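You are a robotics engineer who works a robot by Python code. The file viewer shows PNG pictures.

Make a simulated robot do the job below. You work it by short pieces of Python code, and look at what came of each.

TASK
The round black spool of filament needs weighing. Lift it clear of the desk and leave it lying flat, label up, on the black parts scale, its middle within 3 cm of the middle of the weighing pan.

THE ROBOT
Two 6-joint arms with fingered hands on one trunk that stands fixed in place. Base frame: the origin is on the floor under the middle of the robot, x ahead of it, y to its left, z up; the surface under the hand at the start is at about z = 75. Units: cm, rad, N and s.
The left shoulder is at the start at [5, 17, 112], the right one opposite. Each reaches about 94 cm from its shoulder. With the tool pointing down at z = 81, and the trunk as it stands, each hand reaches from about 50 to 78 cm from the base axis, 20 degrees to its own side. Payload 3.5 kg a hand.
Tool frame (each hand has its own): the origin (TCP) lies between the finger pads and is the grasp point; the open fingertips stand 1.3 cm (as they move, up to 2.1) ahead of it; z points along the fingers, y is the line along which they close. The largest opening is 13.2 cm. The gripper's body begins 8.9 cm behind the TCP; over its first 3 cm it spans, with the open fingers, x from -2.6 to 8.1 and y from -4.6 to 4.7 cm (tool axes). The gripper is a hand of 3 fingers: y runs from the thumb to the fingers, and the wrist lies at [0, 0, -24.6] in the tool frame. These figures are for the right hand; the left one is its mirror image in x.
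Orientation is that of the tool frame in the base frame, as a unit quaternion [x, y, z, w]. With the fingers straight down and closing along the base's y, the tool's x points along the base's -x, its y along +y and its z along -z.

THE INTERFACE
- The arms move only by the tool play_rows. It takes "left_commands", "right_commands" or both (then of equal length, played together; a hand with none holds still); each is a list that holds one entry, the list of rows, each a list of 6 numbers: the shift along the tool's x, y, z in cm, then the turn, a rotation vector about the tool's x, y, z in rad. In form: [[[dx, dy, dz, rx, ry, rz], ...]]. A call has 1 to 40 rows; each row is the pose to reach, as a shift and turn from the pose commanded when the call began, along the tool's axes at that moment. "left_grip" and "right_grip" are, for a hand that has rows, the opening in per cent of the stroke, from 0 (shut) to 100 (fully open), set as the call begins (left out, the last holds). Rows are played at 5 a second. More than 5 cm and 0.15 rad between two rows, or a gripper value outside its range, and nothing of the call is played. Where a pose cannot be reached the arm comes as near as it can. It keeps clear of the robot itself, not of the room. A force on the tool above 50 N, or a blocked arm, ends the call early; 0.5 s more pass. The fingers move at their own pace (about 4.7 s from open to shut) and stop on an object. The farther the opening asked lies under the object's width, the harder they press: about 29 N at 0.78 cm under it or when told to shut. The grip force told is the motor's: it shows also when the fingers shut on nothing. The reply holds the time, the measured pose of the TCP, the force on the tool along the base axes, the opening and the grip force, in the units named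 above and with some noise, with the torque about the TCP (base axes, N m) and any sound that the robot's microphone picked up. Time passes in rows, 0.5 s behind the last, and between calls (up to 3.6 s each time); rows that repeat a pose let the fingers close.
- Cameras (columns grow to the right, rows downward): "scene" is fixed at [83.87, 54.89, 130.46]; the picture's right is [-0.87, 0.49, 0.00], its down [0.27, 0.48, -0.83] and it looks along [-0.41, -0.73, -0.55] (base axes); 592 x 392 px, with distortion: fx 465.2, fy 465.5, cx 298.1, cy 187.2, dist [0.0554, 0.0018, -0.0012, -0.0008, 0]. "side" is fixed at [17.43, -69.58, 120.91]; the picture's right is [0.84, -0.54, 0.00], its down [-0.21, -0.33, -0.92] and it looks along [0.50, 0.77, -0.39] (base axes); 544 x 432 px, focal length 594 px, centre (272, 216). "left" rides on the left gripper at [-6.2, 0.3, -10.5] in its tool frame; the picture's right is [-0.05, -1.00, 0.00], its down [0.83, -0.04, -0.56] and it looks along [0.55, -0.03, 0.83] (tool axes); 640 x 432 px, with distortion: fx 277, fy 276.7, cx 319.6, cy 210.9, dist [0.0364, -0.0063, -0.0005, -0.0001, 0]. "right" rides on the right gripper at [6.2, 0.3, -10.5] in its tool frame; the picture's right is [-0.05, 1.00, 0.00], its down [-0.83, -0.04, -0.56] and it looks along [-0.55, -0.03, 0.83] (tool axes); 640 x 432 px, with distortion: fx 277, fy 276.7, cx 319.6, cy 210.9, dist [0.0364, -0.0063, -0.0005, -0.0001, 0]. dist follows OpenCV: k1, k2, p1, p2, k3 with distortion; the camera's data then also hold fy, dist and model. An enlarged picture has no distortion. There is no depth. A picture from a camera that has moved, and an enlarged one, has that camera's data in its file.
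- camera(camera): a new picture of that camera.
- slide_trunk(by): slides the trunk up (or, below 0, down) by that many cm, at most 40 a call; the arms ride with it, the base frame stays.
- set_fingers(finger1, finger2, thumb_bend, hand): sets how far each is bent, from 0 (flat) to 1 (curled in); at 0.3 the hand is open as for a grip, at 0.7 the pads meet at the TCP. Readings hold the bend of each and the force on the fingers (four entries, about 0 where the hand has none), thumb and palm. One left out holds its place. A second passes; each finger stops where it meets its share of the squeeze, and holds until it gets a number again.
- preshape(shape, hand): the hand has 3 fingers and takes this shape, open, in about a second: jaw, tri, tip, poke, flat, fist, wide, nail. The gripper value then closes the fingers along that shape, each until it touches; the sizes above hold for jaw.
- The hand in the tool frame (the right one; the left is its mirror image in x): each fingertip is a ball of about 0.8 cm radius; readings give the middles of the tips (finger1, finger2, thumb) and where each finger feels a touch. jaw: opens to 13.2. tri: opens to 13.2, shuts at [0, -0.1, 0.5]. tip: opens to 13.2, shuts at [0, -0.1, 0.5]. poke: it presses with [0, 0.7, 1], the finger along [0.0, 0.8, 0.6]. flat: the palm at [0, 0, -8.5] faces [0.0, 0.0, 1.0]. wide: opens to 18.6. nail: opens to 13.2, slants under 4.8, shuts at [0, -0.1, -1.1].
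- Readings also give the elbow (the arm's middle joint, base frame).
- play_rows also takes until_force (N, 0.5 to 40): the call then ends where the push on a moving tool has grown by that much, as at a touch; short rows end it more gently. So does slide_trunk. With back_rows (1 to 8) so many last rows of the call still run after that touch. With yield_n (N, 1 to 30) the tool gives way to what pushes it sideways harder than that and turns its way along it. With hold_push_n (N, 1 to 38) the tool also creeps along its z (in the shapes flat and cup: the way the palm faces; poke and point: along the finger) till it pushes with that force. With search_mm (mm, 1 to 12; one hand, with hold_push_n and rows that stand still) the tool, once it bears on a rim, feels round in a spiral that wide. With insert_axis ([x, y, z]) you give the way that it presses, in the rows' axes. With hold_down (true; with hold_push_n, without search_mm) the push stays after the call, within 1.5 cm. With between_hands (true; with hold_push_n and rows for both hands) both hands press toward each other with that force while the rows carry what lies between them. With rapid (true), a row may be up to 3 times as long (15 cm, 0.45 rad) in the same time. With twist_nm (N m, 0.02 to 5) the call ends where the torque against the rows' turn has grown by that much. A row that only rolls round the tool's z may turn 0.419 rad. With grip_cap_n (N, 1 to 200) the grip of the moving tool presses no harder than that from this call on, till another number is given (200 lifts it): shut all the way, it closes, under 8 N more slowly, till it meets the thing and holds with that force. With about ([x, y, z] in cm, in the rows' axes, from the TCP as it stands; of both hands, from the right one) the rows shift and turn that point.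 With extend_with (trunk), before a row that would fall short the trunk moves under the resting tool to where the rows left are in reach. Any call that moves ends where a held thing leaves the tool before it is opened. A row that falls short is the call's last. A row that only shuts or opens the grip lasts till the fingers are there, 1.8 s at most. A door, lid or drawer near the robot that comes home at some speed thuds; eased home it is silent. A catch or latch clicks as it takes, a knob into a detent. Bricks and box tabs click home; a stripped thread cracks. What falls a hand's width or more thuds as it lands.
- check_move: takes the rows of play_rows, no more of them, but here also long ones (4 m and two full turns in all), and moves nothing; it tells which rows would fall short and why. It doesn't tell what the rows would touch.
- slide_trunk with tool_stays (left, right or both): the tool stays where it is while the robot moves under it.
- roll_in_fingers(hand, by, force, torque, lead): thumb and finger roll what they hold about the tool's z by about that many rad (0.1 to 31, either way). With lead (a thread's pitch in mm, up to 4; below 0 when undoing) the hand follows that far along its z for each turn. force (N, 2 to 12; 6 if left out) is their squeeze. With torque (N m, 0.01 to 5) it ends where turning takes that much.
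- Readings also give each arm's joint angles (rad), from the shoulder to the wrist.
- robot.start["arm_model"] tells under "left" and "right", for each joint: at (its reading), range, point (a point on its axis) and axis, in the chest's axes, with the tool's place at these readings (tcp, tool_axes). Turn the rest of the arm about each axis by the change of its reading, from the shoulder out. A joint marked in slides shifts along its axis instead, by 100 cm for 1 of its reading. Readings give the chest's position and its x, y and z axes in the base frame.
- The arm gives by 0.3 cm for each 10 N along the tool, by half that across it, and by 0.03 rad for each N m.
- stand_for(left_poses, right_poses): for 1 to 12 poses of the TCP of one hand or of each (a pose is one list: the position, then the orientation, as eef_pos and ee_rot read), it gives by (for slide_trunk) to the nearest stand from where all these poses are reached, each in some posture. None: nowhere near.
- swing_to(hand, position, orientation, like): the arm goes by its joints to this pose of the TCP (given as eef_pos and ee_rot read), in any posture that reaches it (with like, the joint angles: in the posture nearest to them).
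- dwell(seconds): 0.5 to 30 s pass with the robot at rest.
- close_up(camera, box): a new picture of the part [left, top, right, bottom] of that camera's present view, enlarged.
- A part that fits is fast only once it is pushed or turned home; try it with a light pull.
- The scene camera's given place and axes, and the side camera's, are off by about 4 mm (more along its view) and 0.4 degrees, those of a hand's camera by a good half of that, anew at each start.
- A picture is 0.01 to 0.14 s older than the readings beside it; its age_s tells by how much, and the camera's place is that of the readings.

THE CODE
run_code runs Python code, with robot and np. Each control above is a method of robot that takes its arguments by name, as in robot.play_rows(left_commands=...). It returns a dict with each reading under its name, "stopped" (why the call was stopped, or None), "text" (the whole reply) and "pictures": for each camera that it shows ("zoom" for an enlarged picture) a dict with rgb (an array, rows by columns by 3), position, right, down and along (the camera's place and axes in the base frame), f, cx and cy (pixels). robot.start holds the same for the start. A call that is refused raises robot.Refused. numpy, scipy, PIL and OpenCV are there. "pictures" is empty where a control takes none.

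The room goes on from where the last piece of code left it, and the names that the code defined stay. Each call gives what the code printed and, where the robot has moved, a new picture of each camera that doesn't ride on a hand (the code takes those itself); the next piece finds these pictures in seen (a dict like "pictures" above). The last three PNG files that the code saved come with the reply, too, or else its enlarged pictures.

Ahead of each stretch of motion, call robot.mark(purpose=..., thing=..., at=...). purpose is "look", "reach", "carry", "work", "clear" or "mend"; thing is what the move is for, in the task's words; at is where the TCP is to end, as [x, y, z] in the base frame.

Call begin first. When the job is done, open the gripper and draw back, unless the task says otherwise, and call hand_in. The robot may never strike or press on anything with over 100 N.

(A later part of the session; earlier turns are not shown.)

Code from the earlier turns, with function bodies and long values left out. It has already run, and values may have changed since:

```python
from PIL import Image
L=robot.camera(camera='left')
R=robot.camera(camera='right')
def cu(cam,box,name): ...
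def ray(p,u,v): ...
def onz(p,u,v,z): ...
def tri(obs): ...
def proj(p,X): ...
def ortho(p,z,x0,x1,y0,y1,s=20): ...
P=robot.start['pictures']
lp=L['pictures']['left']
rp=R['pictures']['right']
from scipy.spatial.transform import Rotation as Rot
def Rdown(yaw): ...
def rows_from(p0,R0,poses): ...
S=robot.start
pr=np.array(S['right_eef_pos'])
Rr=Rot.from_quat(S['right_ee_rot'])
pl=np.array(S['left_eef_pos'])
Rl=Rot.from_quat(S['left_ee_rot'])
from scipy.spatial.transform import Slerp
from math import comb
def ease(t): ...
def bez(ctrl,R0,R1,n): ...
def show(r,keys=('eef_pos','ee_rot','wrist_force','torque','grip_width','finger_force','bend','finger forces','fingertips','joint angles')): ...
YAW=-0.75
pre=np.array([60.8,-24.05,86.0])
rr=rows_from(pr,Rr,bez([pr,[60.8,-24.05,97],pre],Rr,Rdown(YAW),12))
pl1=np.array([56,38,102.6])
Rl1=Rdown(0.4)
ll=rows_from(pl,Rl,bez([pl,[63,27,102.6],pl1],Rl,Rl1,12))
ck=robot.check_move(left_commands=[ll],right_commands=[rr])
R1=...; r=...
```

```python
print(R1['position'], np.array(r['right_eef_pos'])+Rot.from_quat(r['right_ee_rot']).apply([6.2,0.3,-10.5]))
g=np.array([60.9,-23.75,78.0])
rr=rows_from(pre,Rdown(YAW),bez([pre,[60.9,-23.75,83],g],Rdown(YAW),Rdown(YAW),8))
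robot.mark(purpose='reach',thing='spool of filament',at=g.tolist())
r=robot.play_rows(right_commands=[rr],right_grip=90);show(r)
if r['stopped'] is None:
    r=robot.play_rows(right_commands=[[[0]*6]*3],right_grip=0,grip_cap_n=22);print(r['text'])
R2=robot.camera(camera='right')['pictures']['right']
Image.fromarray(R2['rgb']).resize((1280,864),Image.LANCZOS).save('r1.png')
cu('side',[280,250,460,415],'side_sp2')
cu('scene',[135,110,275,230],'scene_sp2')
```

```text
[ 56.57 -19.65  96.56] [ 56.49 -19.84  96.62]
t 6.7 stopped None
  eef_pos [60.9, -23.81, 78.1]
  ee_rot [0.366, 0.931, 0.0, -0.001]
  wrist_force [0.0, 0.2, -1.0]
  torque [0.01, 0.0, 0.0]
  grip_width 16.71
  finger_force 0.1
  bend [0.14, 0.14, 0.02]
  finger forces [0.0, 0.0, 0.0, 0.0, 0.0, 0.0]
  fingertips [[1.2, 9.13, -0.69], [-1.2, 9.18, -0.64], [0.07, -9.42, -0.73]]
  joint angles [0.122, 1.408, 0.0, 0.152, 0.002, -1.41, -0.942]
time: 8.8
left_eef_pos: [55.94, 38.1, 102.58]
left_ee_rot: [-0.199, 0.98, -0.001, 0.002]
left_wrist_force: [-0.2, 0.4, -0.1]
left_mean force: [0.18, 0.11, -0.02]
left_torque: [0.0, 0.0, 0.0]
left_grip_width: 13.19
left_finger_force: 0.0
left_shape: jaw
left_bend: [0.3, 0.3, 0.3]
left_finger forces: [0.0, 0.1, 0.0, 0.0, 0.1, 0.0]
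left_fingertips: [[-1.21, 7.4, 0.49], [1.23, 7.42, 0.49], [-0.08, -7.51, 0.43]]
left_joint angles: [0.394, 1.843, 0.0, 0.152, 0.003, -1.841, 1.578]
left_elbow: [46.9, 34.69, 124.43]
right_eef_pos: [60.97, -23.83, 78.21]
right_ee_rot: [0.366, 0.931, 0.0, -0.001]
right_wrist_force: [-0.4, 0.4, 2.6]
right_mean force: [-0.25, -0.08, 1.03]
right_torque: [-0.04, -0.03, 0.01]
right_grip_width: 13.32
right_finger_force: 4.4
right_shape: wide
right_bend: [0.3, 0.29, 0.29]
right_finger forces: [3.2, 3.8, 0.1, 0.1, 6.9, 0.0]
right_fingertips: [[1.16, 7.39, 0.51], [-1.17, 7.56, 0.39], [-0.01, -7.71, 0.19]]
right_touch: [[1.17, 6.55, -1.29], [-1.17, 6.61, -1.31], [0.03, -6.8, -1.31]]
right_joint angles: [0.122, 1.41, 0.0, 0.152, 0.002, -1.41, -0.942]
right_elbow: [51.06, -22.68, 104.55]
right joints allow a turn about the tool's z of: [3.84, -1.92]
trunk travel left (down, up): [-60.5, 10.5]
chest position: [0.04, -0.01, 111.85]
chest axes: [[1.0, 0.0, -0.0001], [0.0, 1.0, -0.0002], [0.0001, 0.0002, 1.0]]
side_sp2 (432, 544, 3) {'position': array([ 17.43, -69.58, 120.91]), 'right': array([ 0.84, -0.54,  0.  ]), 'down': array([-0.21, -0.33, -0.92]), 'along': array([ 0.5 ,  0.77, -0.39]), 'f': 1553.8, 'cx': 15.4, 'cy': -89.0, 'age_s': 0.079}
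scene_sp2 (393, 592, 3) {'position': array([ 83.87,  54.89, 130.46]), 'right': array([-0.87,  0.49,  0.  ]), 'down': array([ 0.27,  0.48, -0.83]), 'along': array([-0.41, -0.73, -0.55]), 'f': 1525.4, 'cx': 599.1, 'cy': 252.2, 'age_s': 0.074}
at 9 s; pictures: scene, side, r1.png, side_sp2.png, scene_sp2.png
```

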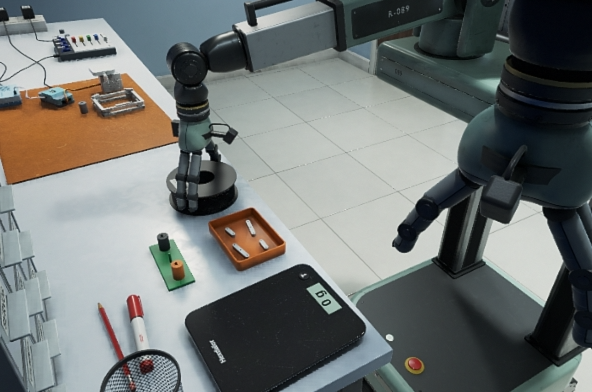

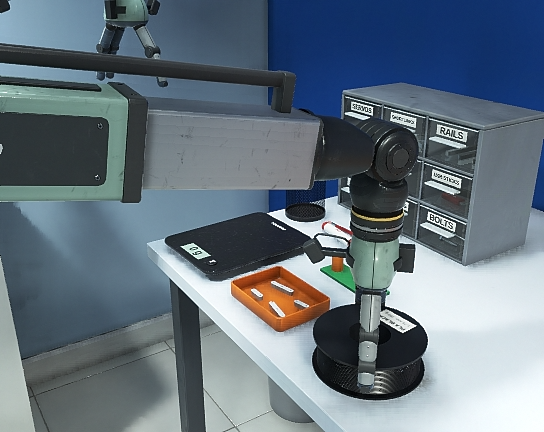

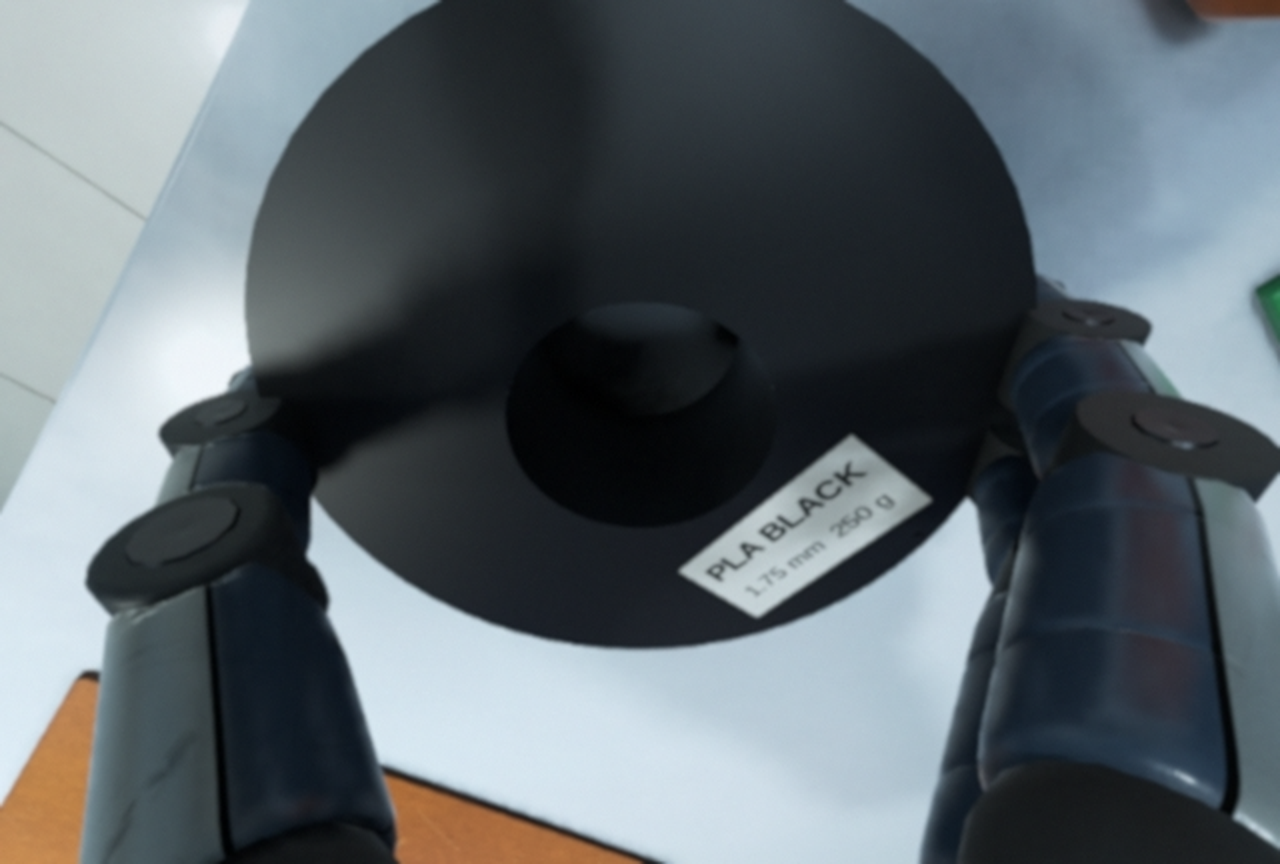

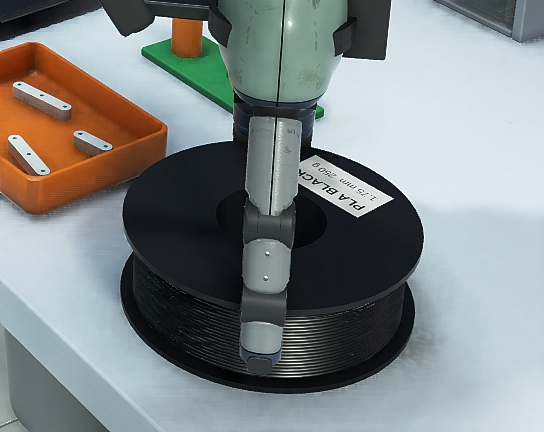

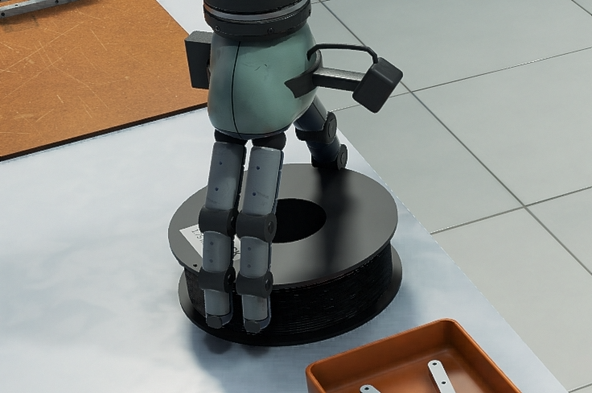

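```python
place=np.array([65.0,13.9,79.7])
robot.mark(purpose='carry',thing='spool of filament',at=place.tolist())
up=g+[0,0,5.0]
rr=rows_from(g,Rdown(YAW),bez([g,up],Rdown(YAW),Rdown(YAW),7))
r=robot.play_rows(right_commands=[rr]);show(r);print(r.get('right_touch'))
R3=robot.camera(camera='right')['pictures']['right']
Image.fromarray(R3['rgb']).resize((1280,864),Image.LANCZOS).save('r1.png')
cu('side',[280,220,460,415],'side_sp2')
cu('scene',[135,100,275,230],'scene_sp2')
```

```text
t 10.8 stopped None
  eef_pos [61.08, -23.83, 83.06]
  ee_rot [0.366, 0.931, 0.0, -0.001]
  wrist_force [0.1, 0.1, -2.9]
  torque [0.02, -0.02, -0.02]
  grip_width 13.08
  finger_force 17.0
  bend [0.31, 0.3, 0.31]
  finger forces [7.5, 9.1, 0.0, 0.1, 16.4, 0.0]
  fingertips [[1.17, 7.37, 0.54], [-1.2, 7.43, 0.53], [0.03, -7.61, 0.3]]
  joint angles [0.12, 1.497, 0.0, 0.145, 0.002, -1.497, -0.941]
[[1.06, 6.52, -1.05], [-1.25, 6.58, -1.06], [-0.04, -6.87, -0.99]]
side_sp2 (432, 544, 3) {'position': array([ 17.43, -69.58, 120.91]), 'right': array([ 0.84, -0.54,  0.  ]), 'down': array([-0.21, -0.33, -0.92]), 'along': array([ 0.5 ,  0.77, -0.39]), 'f': 1314.7, 'cx': 54.9, 'cy': -8.9, 'age_s': 0.099}
scene_sp2 (393, 592, 3) {'position': array([ 83.87,  54.89, 130.46]), 'right': array([-0.87,  0.49,  0.  ]), 'down': array([ 0.27,  0.48, -0.83]), 'along': array([-0.41, -0.73, -0.55]), 'f': 1408.1, 'cx': 575.7, 'cy': 263.0, 'age_s': 0.094}
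at 11 s; pictures: scene, side, r1.png, side_sp2.png, scene_sp2.png
```

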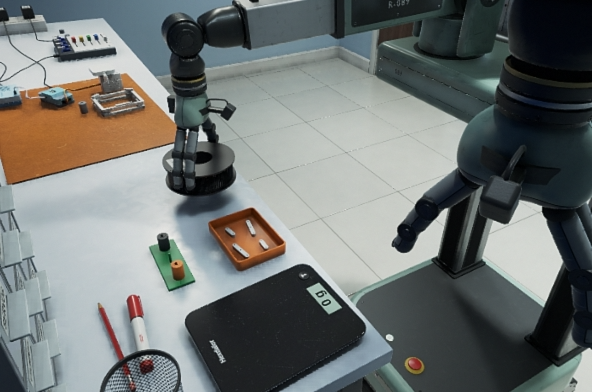

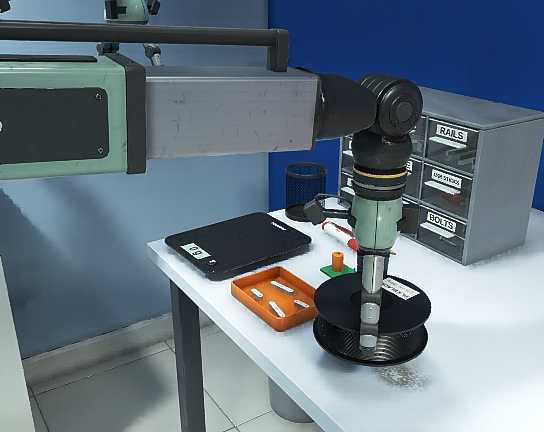

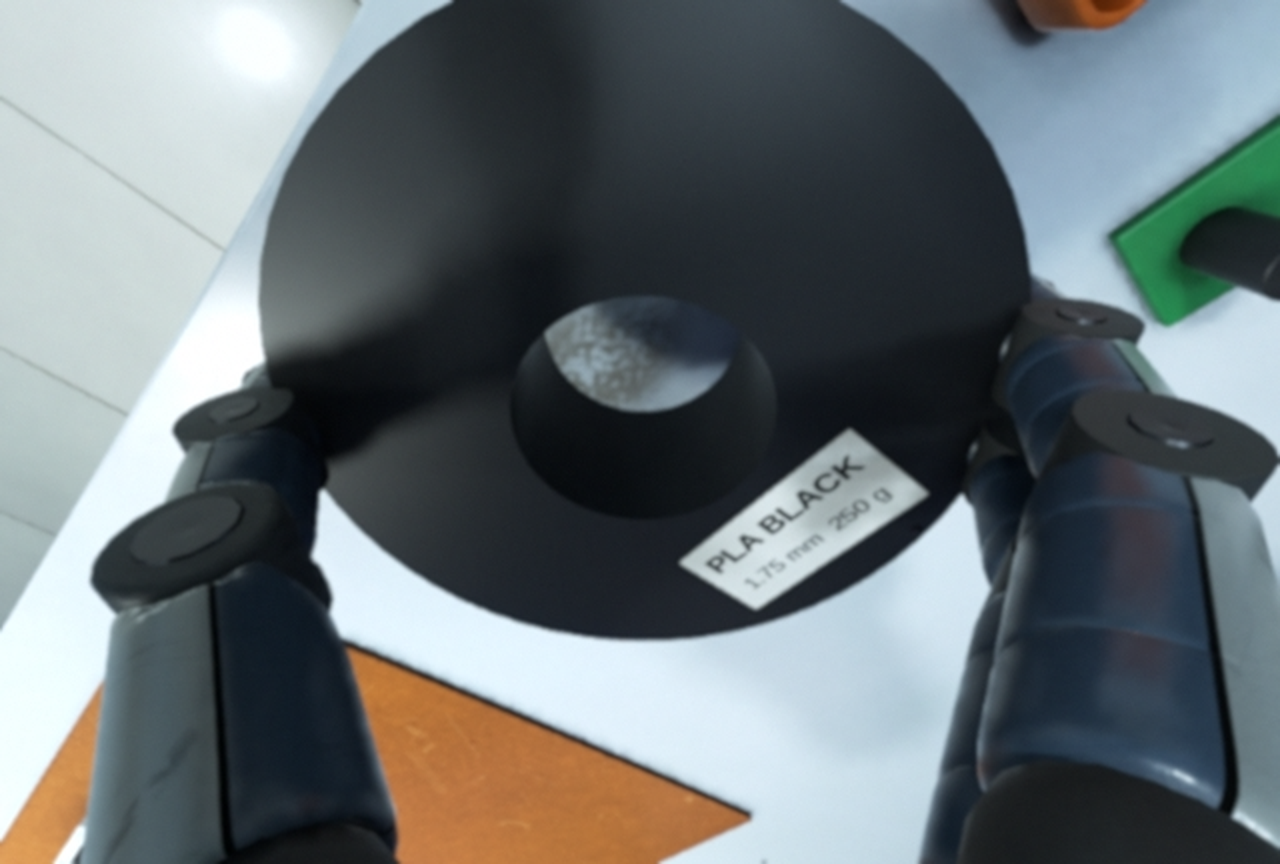

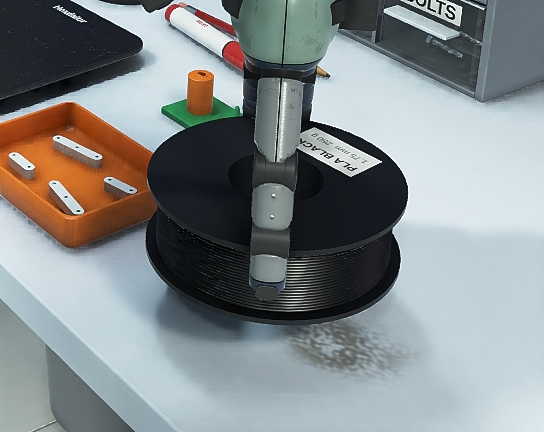

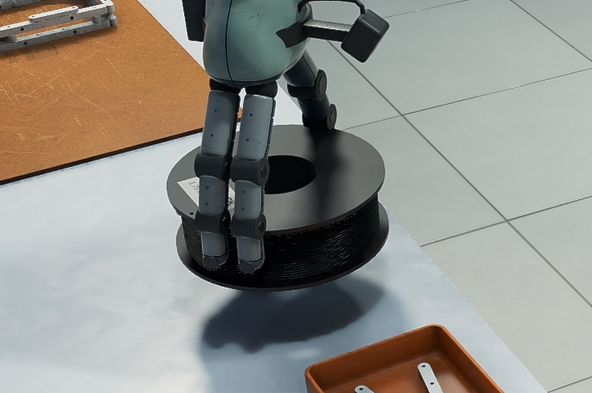

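```python
Y2=-0.3
above=np.array([64.8,13.9,82.2])
path=bez([up,[60.9,-21,90.5],[63.5,13.0,90.5],above],Rdown(YAW),Rdown(Y2),20)
rr=rows_from(up,Rdown(YAW),path)
ck=robot.check_move(right_commands=[rr+rows_from(up,Rdown(YAW),[([64.8,13.9,79.5],Rdown(Y2)),([63,12,92],Rdown(Y2))])]);print(ck['text'])
if ck['text'].startswith('every row'):
    robot.mark(purpose='carry',thing='spool of filament',at=[64.8,13.9,80.1])
    r=robot.play_rows(right_commands=[rr]);show(r);print(r.get('right_touch'))
    R4=robot.camera(camera='right')['pictures']['right']
    Image.fromarray(R4['rgb']).resize((1280,864),Image.LANCZOS).save('r1.png')
    cu('side',[150,165,330,295],'side_sc2')
    cu('scene',[170,220,390,392],'scene_sc2')
```

```text
every row is in reach
right fingertips at the last pose, as now bent (base frame): [[64.1, 19.3, 91.6], [66.4, 18.7, 91.6], [60.8, 4.7, 91.8]]
t 15.3 stopped None
  eef_pos [64.88, 13.9, 82.15]
  ee_rot [0.149, 0.989, 0.0, -0.001]
  wrist_force [-0.7, 0.8, -3.4]
  torque [-0.01, -0.01, 0.0]
  grip_width 13.04
  finger_force 21.6
  bend [0.31, 0.3, 0.31]
  finger forces [12.9, 12.9, 0.0, 0.0, 25.1, 0.0]
  fingertips [[1.19, 7.16, 0.66], [-1.15, 7.31, 0.55], [0.03, -7.61, 0.3]]
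  joint angles [-0.475, 1.496, 0.0, 0.257, 0.003, -1.499, -0.796]
[[1.06, 6.48, -0.81], [-1.23, 6.63, -1.15], [0.05, -6.7, -1.01]]
side_sc2 (432, 544, 3) {'position': array([ 17.43, -69.58, 120.91]), 'right': array([ 0.84, -0.54,  0.  ]), 'down': array([-0.21, -0.33, -0.92]), 'along': array([ 0.5 ,  0.77, -0.39]), 'f': 1793.6, 'cx': 368.7, 'cy': 173.7, 'age_s': 0.091}
scene_sc2 (393, 592, 3) {'position': array([ 83.87,  54.89, 130.46]), 'right': array([-0.87,  0.49,  0.  ]), 'down': array([ 0.27,  0.48, -0.83]), 'along': array([-0.41, -0.73, -0.55]), 'f': 1073.6, 'cx': 337.1, 'cy': -75.5, 'age_s': 0.086}
at 15 s; pictures: scene, side, r1.png, side_sc2.png, scene_sc2.png
```

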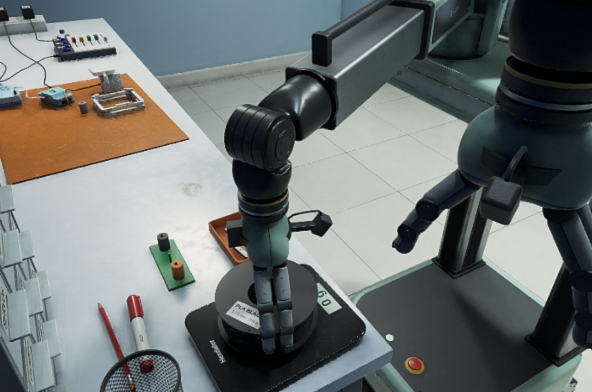

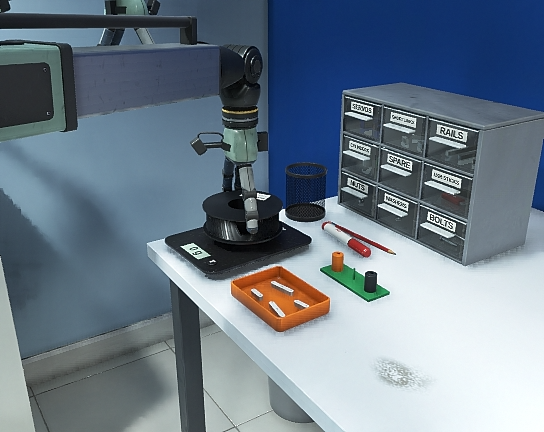

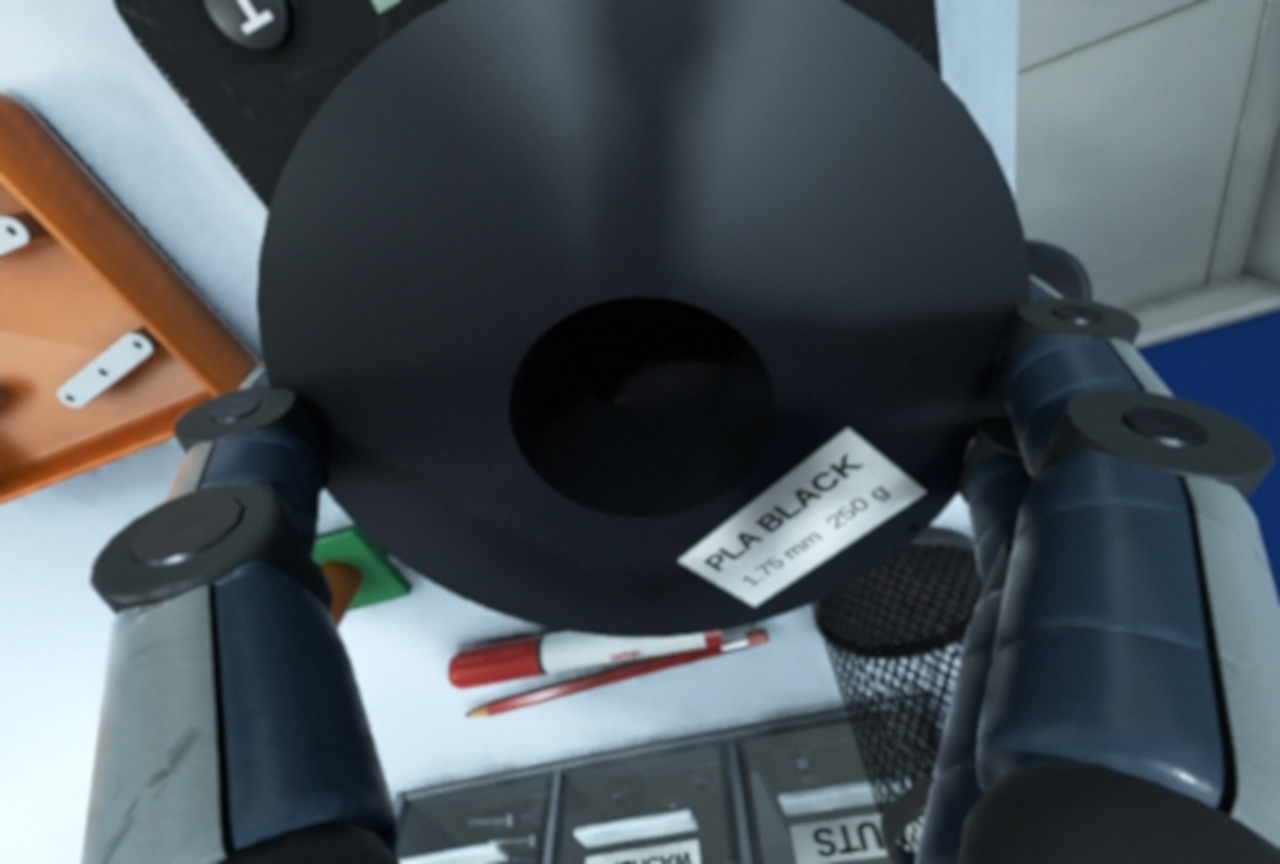

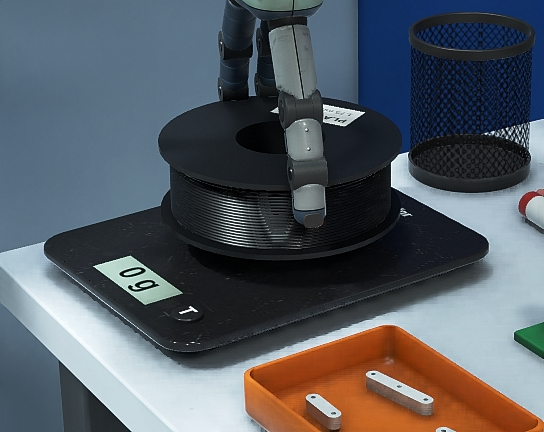

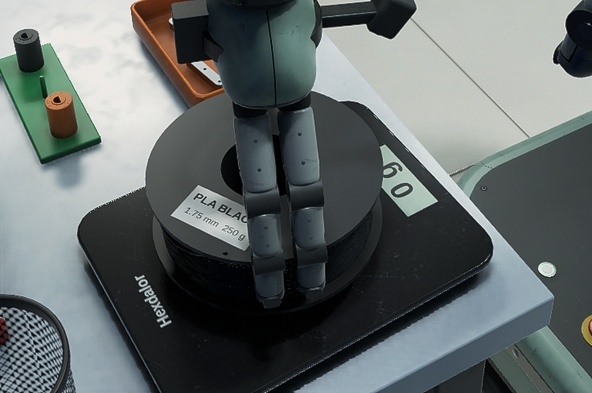

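```python
robot.mark(purpose='carry',thing='spool of filament',at=[64.8,13.9,80.0])
zs=[0.4,0.8,1.15,1.45,1.65,1.85,2.0,2.15,2.3,2.45,2.6,2.75,2.9]
r=robot.play_rows(right_commands=[[[0,0,z,0,0,0] for z in zs]],until_force=3.0);print(r['text'])
cu('side',[150,165,330,295],'side_sc2')
cu('scene',[170,220,390,392],'scene_sc2')
```

```text
time: 17.7
left_eef_pos: [56.01, 38.11, 102.46]
left_ee_rot: [-0.199, 0.98, -0.002, 0.002]
left_wrist_force: [-0.4, 1.1, -0.3]
left_torque: [0.0, 0.03, 0.01]
left_grip_width: 13.19
left_finger_force: 0.1
left_shape: jaw
left_bend: [0.3, 0.3, 0.3]
left_finger forces: [0.0, 0.0, 0.1, 0.0, 0.0, 0.1]
left_fingertips: [[-1.21, 7.4, 0.49], [1.23, 7.42, 0.49], [-0.08, -7.51, 0.43]]
left_joint angles: [0.394, 1.843, 0.0, 0.152, 0.003, -1.841, 1.578]
left_elbow: [46.9, 34.69, 124.43]
right_eef_pos: [64.89, 13.81, 80.28]
right_ee_rot: [0.149, 0.989, -0.001, -0.002]
right_wrist_force: [0.4, 0.4, -2.3]
right_torque: [-0.08, -0.01, -0.02]
right_grip_width: 13.04
right_finger_force: 22.2
right_shape: wide
right_bend: [0.31, 0.3, 0.31]
right_finger forces: [12.9, 13.3, 0.1, 0.0, 25.2, 0.1]
right_fingertips: [[1.19, 7.16, 0.66], [-1.15, 7.31, 0.55], [0.03, -7.61, 0.3]]
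right_touch: [[1.11, 6.45, -1.05], [-1.22, 6.71, -1.1], [0.02, -6.84, -1.02]]
right_joint angles: [-0.475, 1.468, 0.0, 0.258, 0.0, -1.471, -0.794]
right_elbow: [55.88, 9.28, 106.03]
right joints allow a turn about the tool's z of: [3.665, -2.094]
trunk travel left (down, up): [-60.5, 10.5]
chest position: [0.05, 0.1, 111.98]
chest axes: [[1.0, 0.0, -0.0004], [0.0, 1.0, -0.0006], [0.0004, 0.0006, 1.0]]
stopped in row 10 (right hand): the force on the tool changed by as much as was asked; the commanded pose now lies on the row's line, as far along as the tool got
side_sc2 (432, 544, 3) {'position': array([ 17.43, -69.58, 120.91]), 'right': array([ 0.84, -0.54,  0.  ]), 'down': array([-0.21, -0.33, -0.92]), 'along': array([ 0.5 ,  0.77, -0.39]), 'f': 1793.6, 'cx': 368.7, 'cy': 173.7, 'age_s': 0.092}
scene_sc2 (393, 592, 3) {'position': array([ 83.87,  54.89, 130.46]), 'right': array([-0.87,  0.49,  0.  ]), 'down': array([ 0.27,  0.48, -0.83]), 'along': array([-0.41, -0.73, -0.55]), 'f': 1073.6, 'cx': 337.1, 'cy': -75.5, 'age_s': 0.087}
at 18 s; pictures: scene, side, side_sc2.png, scene_sc2.png
```

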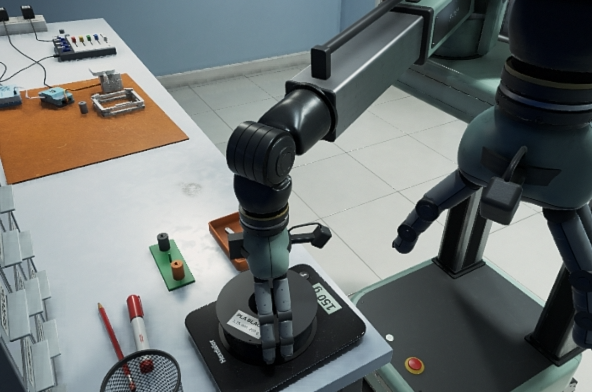

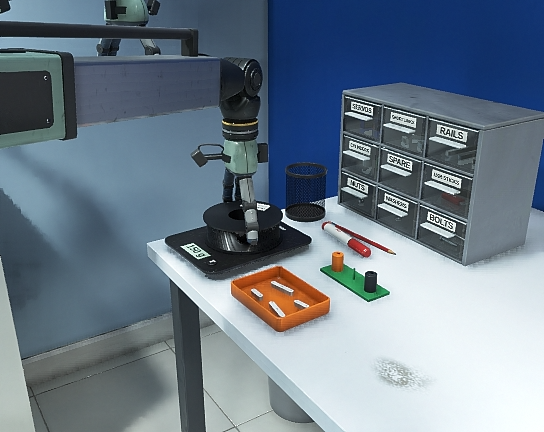

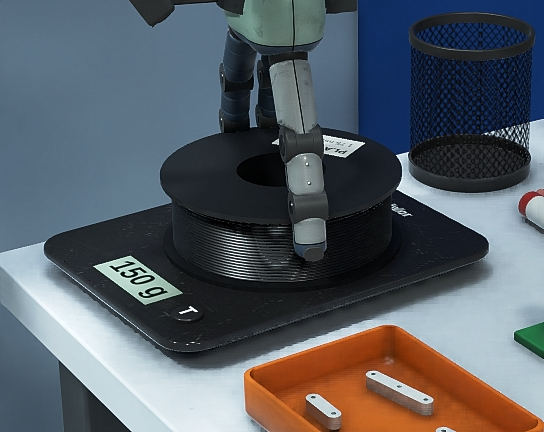

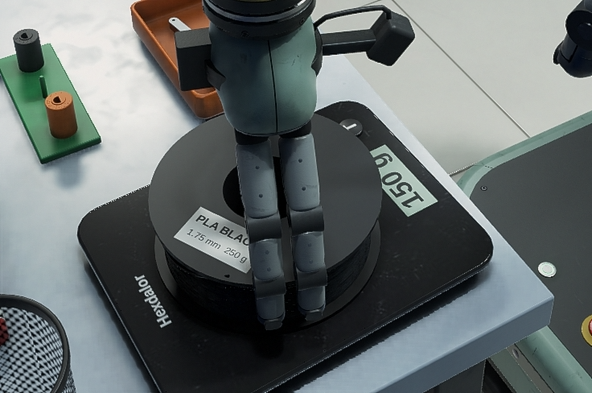

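```python
p0=np.array(r['right_eef_pos'])
end=np.array([61.5,6.0,98.0])
robot.mark(purpose='clear',thing='spool of filament',at=end.tolist())
r=robot.play_rows(right_commands=[[[0]*6]],right_grip=92);show(r)
if r['stopped'] is None and r['right_grip_width']>15.8:
    rr=rows_from(p0,Rdown(Y2),bez([p0,p0+[0,0,8],p0+[0,0,15],end],Rdown(Y2),Rdown(Y2),11))
    r=robot.play_rows(right_commands=[rr]);show(r)
R5=robot.camera(camera='right')['pictures']['right']
d2=cu('side',[150,165,330,295],'side_sc2')
e2=cu('scene',[170,220,390,392],'scene_sc2')
Image.fromarray(np.vstack([np.hstack([ortho(p,z,48,80,0,28,14) for p in (d2,e2,R5)]) for z in (76.7,81.2)])).save('o1.png')
```

```text
t 19.1 stopped None
  eef_pos [64.91, 14.0, 80.34]
  ee_rot [0.15, 0.989, 0.0, -0.002]
  wrist_force [-0.1, -0.3, -0.3]
  torque [0.04, 0.02, -0.03]
  grip_width 17.12
  finger_force 0.0
  bend [0.11, 0.12, 0.0]
  finger forces [0.0, 0.0, 0.0, 0.0, 0.1, 0.0]
  fingertips [[1.19, 9.42, -0.82], [-1.19, 9.29, -0.68], [-0.01, -9.5, -0.87]]
  joint angles [-0.475, 1.468, 0.0, 0.258, 0.003, -1.47, -0.796]
t 21.7 stopped None
  eef_pos [61.55, 6.12, 98.01]
  ee_rot [0.15, 0.989, 0.0, -0.002]
  wrist_force [0.6, -0.2, 0.7]
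  torque [-0.01, 0.03, -0.01]
  grip_width 17.08
  finger_force 0.1
  bend [0.11, 0.12, 0.0]
  finger forces [0.0, 0.1, 0.0, 0.0, 0.1, 0.1]
  fingertips [[1.19, 9.42, -0.82], [-1.19, 9.29, -0.68], [-0.01, -9.5, -0.87]]
  joint angles [-0.386, 1.745, 0.0, 0.199, 0.003, -1.747, -0.883]
side_sc2 (432, 544, 3) {'position': array([ 17.43, -69.58, 120.91]), 'right': array([ 0.84, -0.54,  0.  ]), 'down': array([-0.21, -0.33, -0.92]), 'along': array([ 0.5 ,  0.77, -0.39]), 'f': 1793.6, 'cx': 368.7, 'cy': 173.7, 'age_s': 0.103}
scene_sc2 (393, 592, 3) {'position': array([ 83.87,  54.89, 130.46]), 'right': array([-0.87,  0.49,  0.  ]), 'down': array([ 0.27,  0.48, -0.83]), 'along': array([-0.41, -0.73, -0.55]), 'f': 1073.6, 'cx': 337.1, 'cy': -75.5, 'age_s': 0.098}
at 22 s; pictures: scene, side, side_sc2.png, scene_sc2.png, o1.png
```

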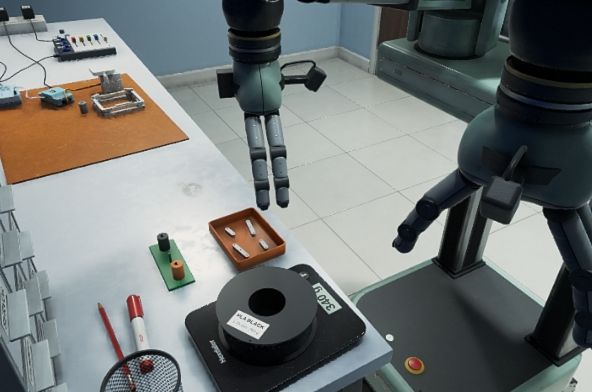

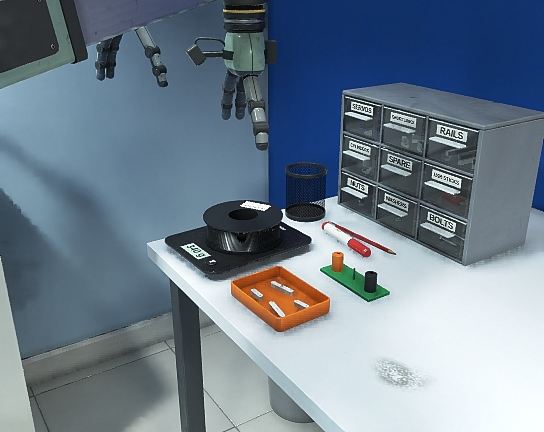

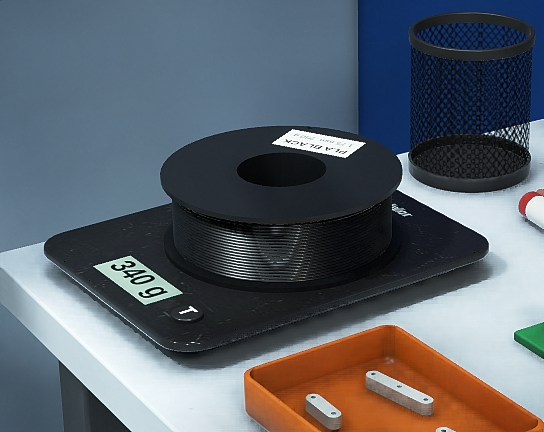

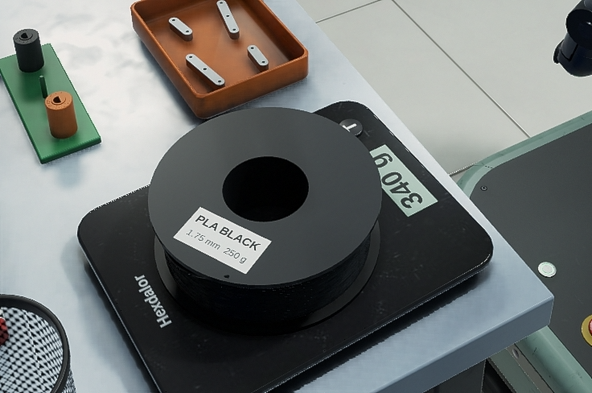

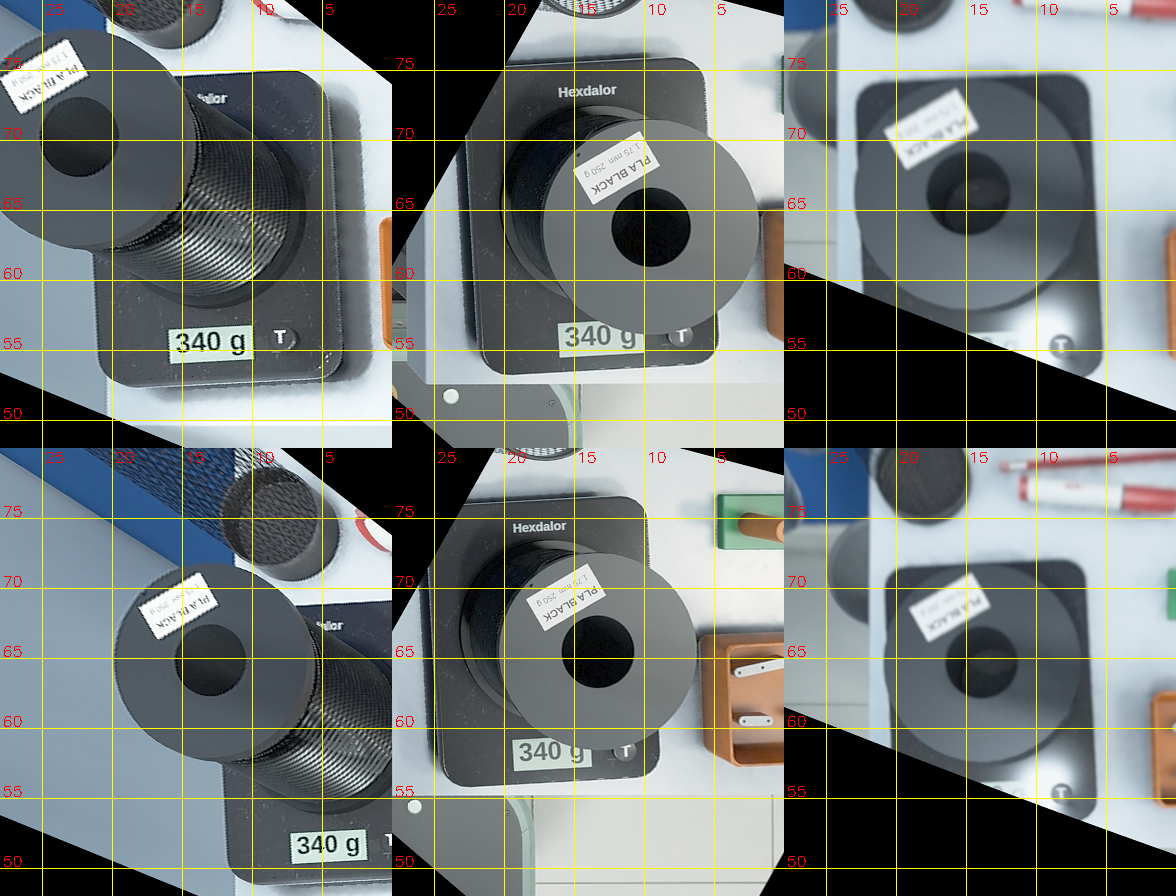

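Request:
hand_in()

```text
Handed in.
```

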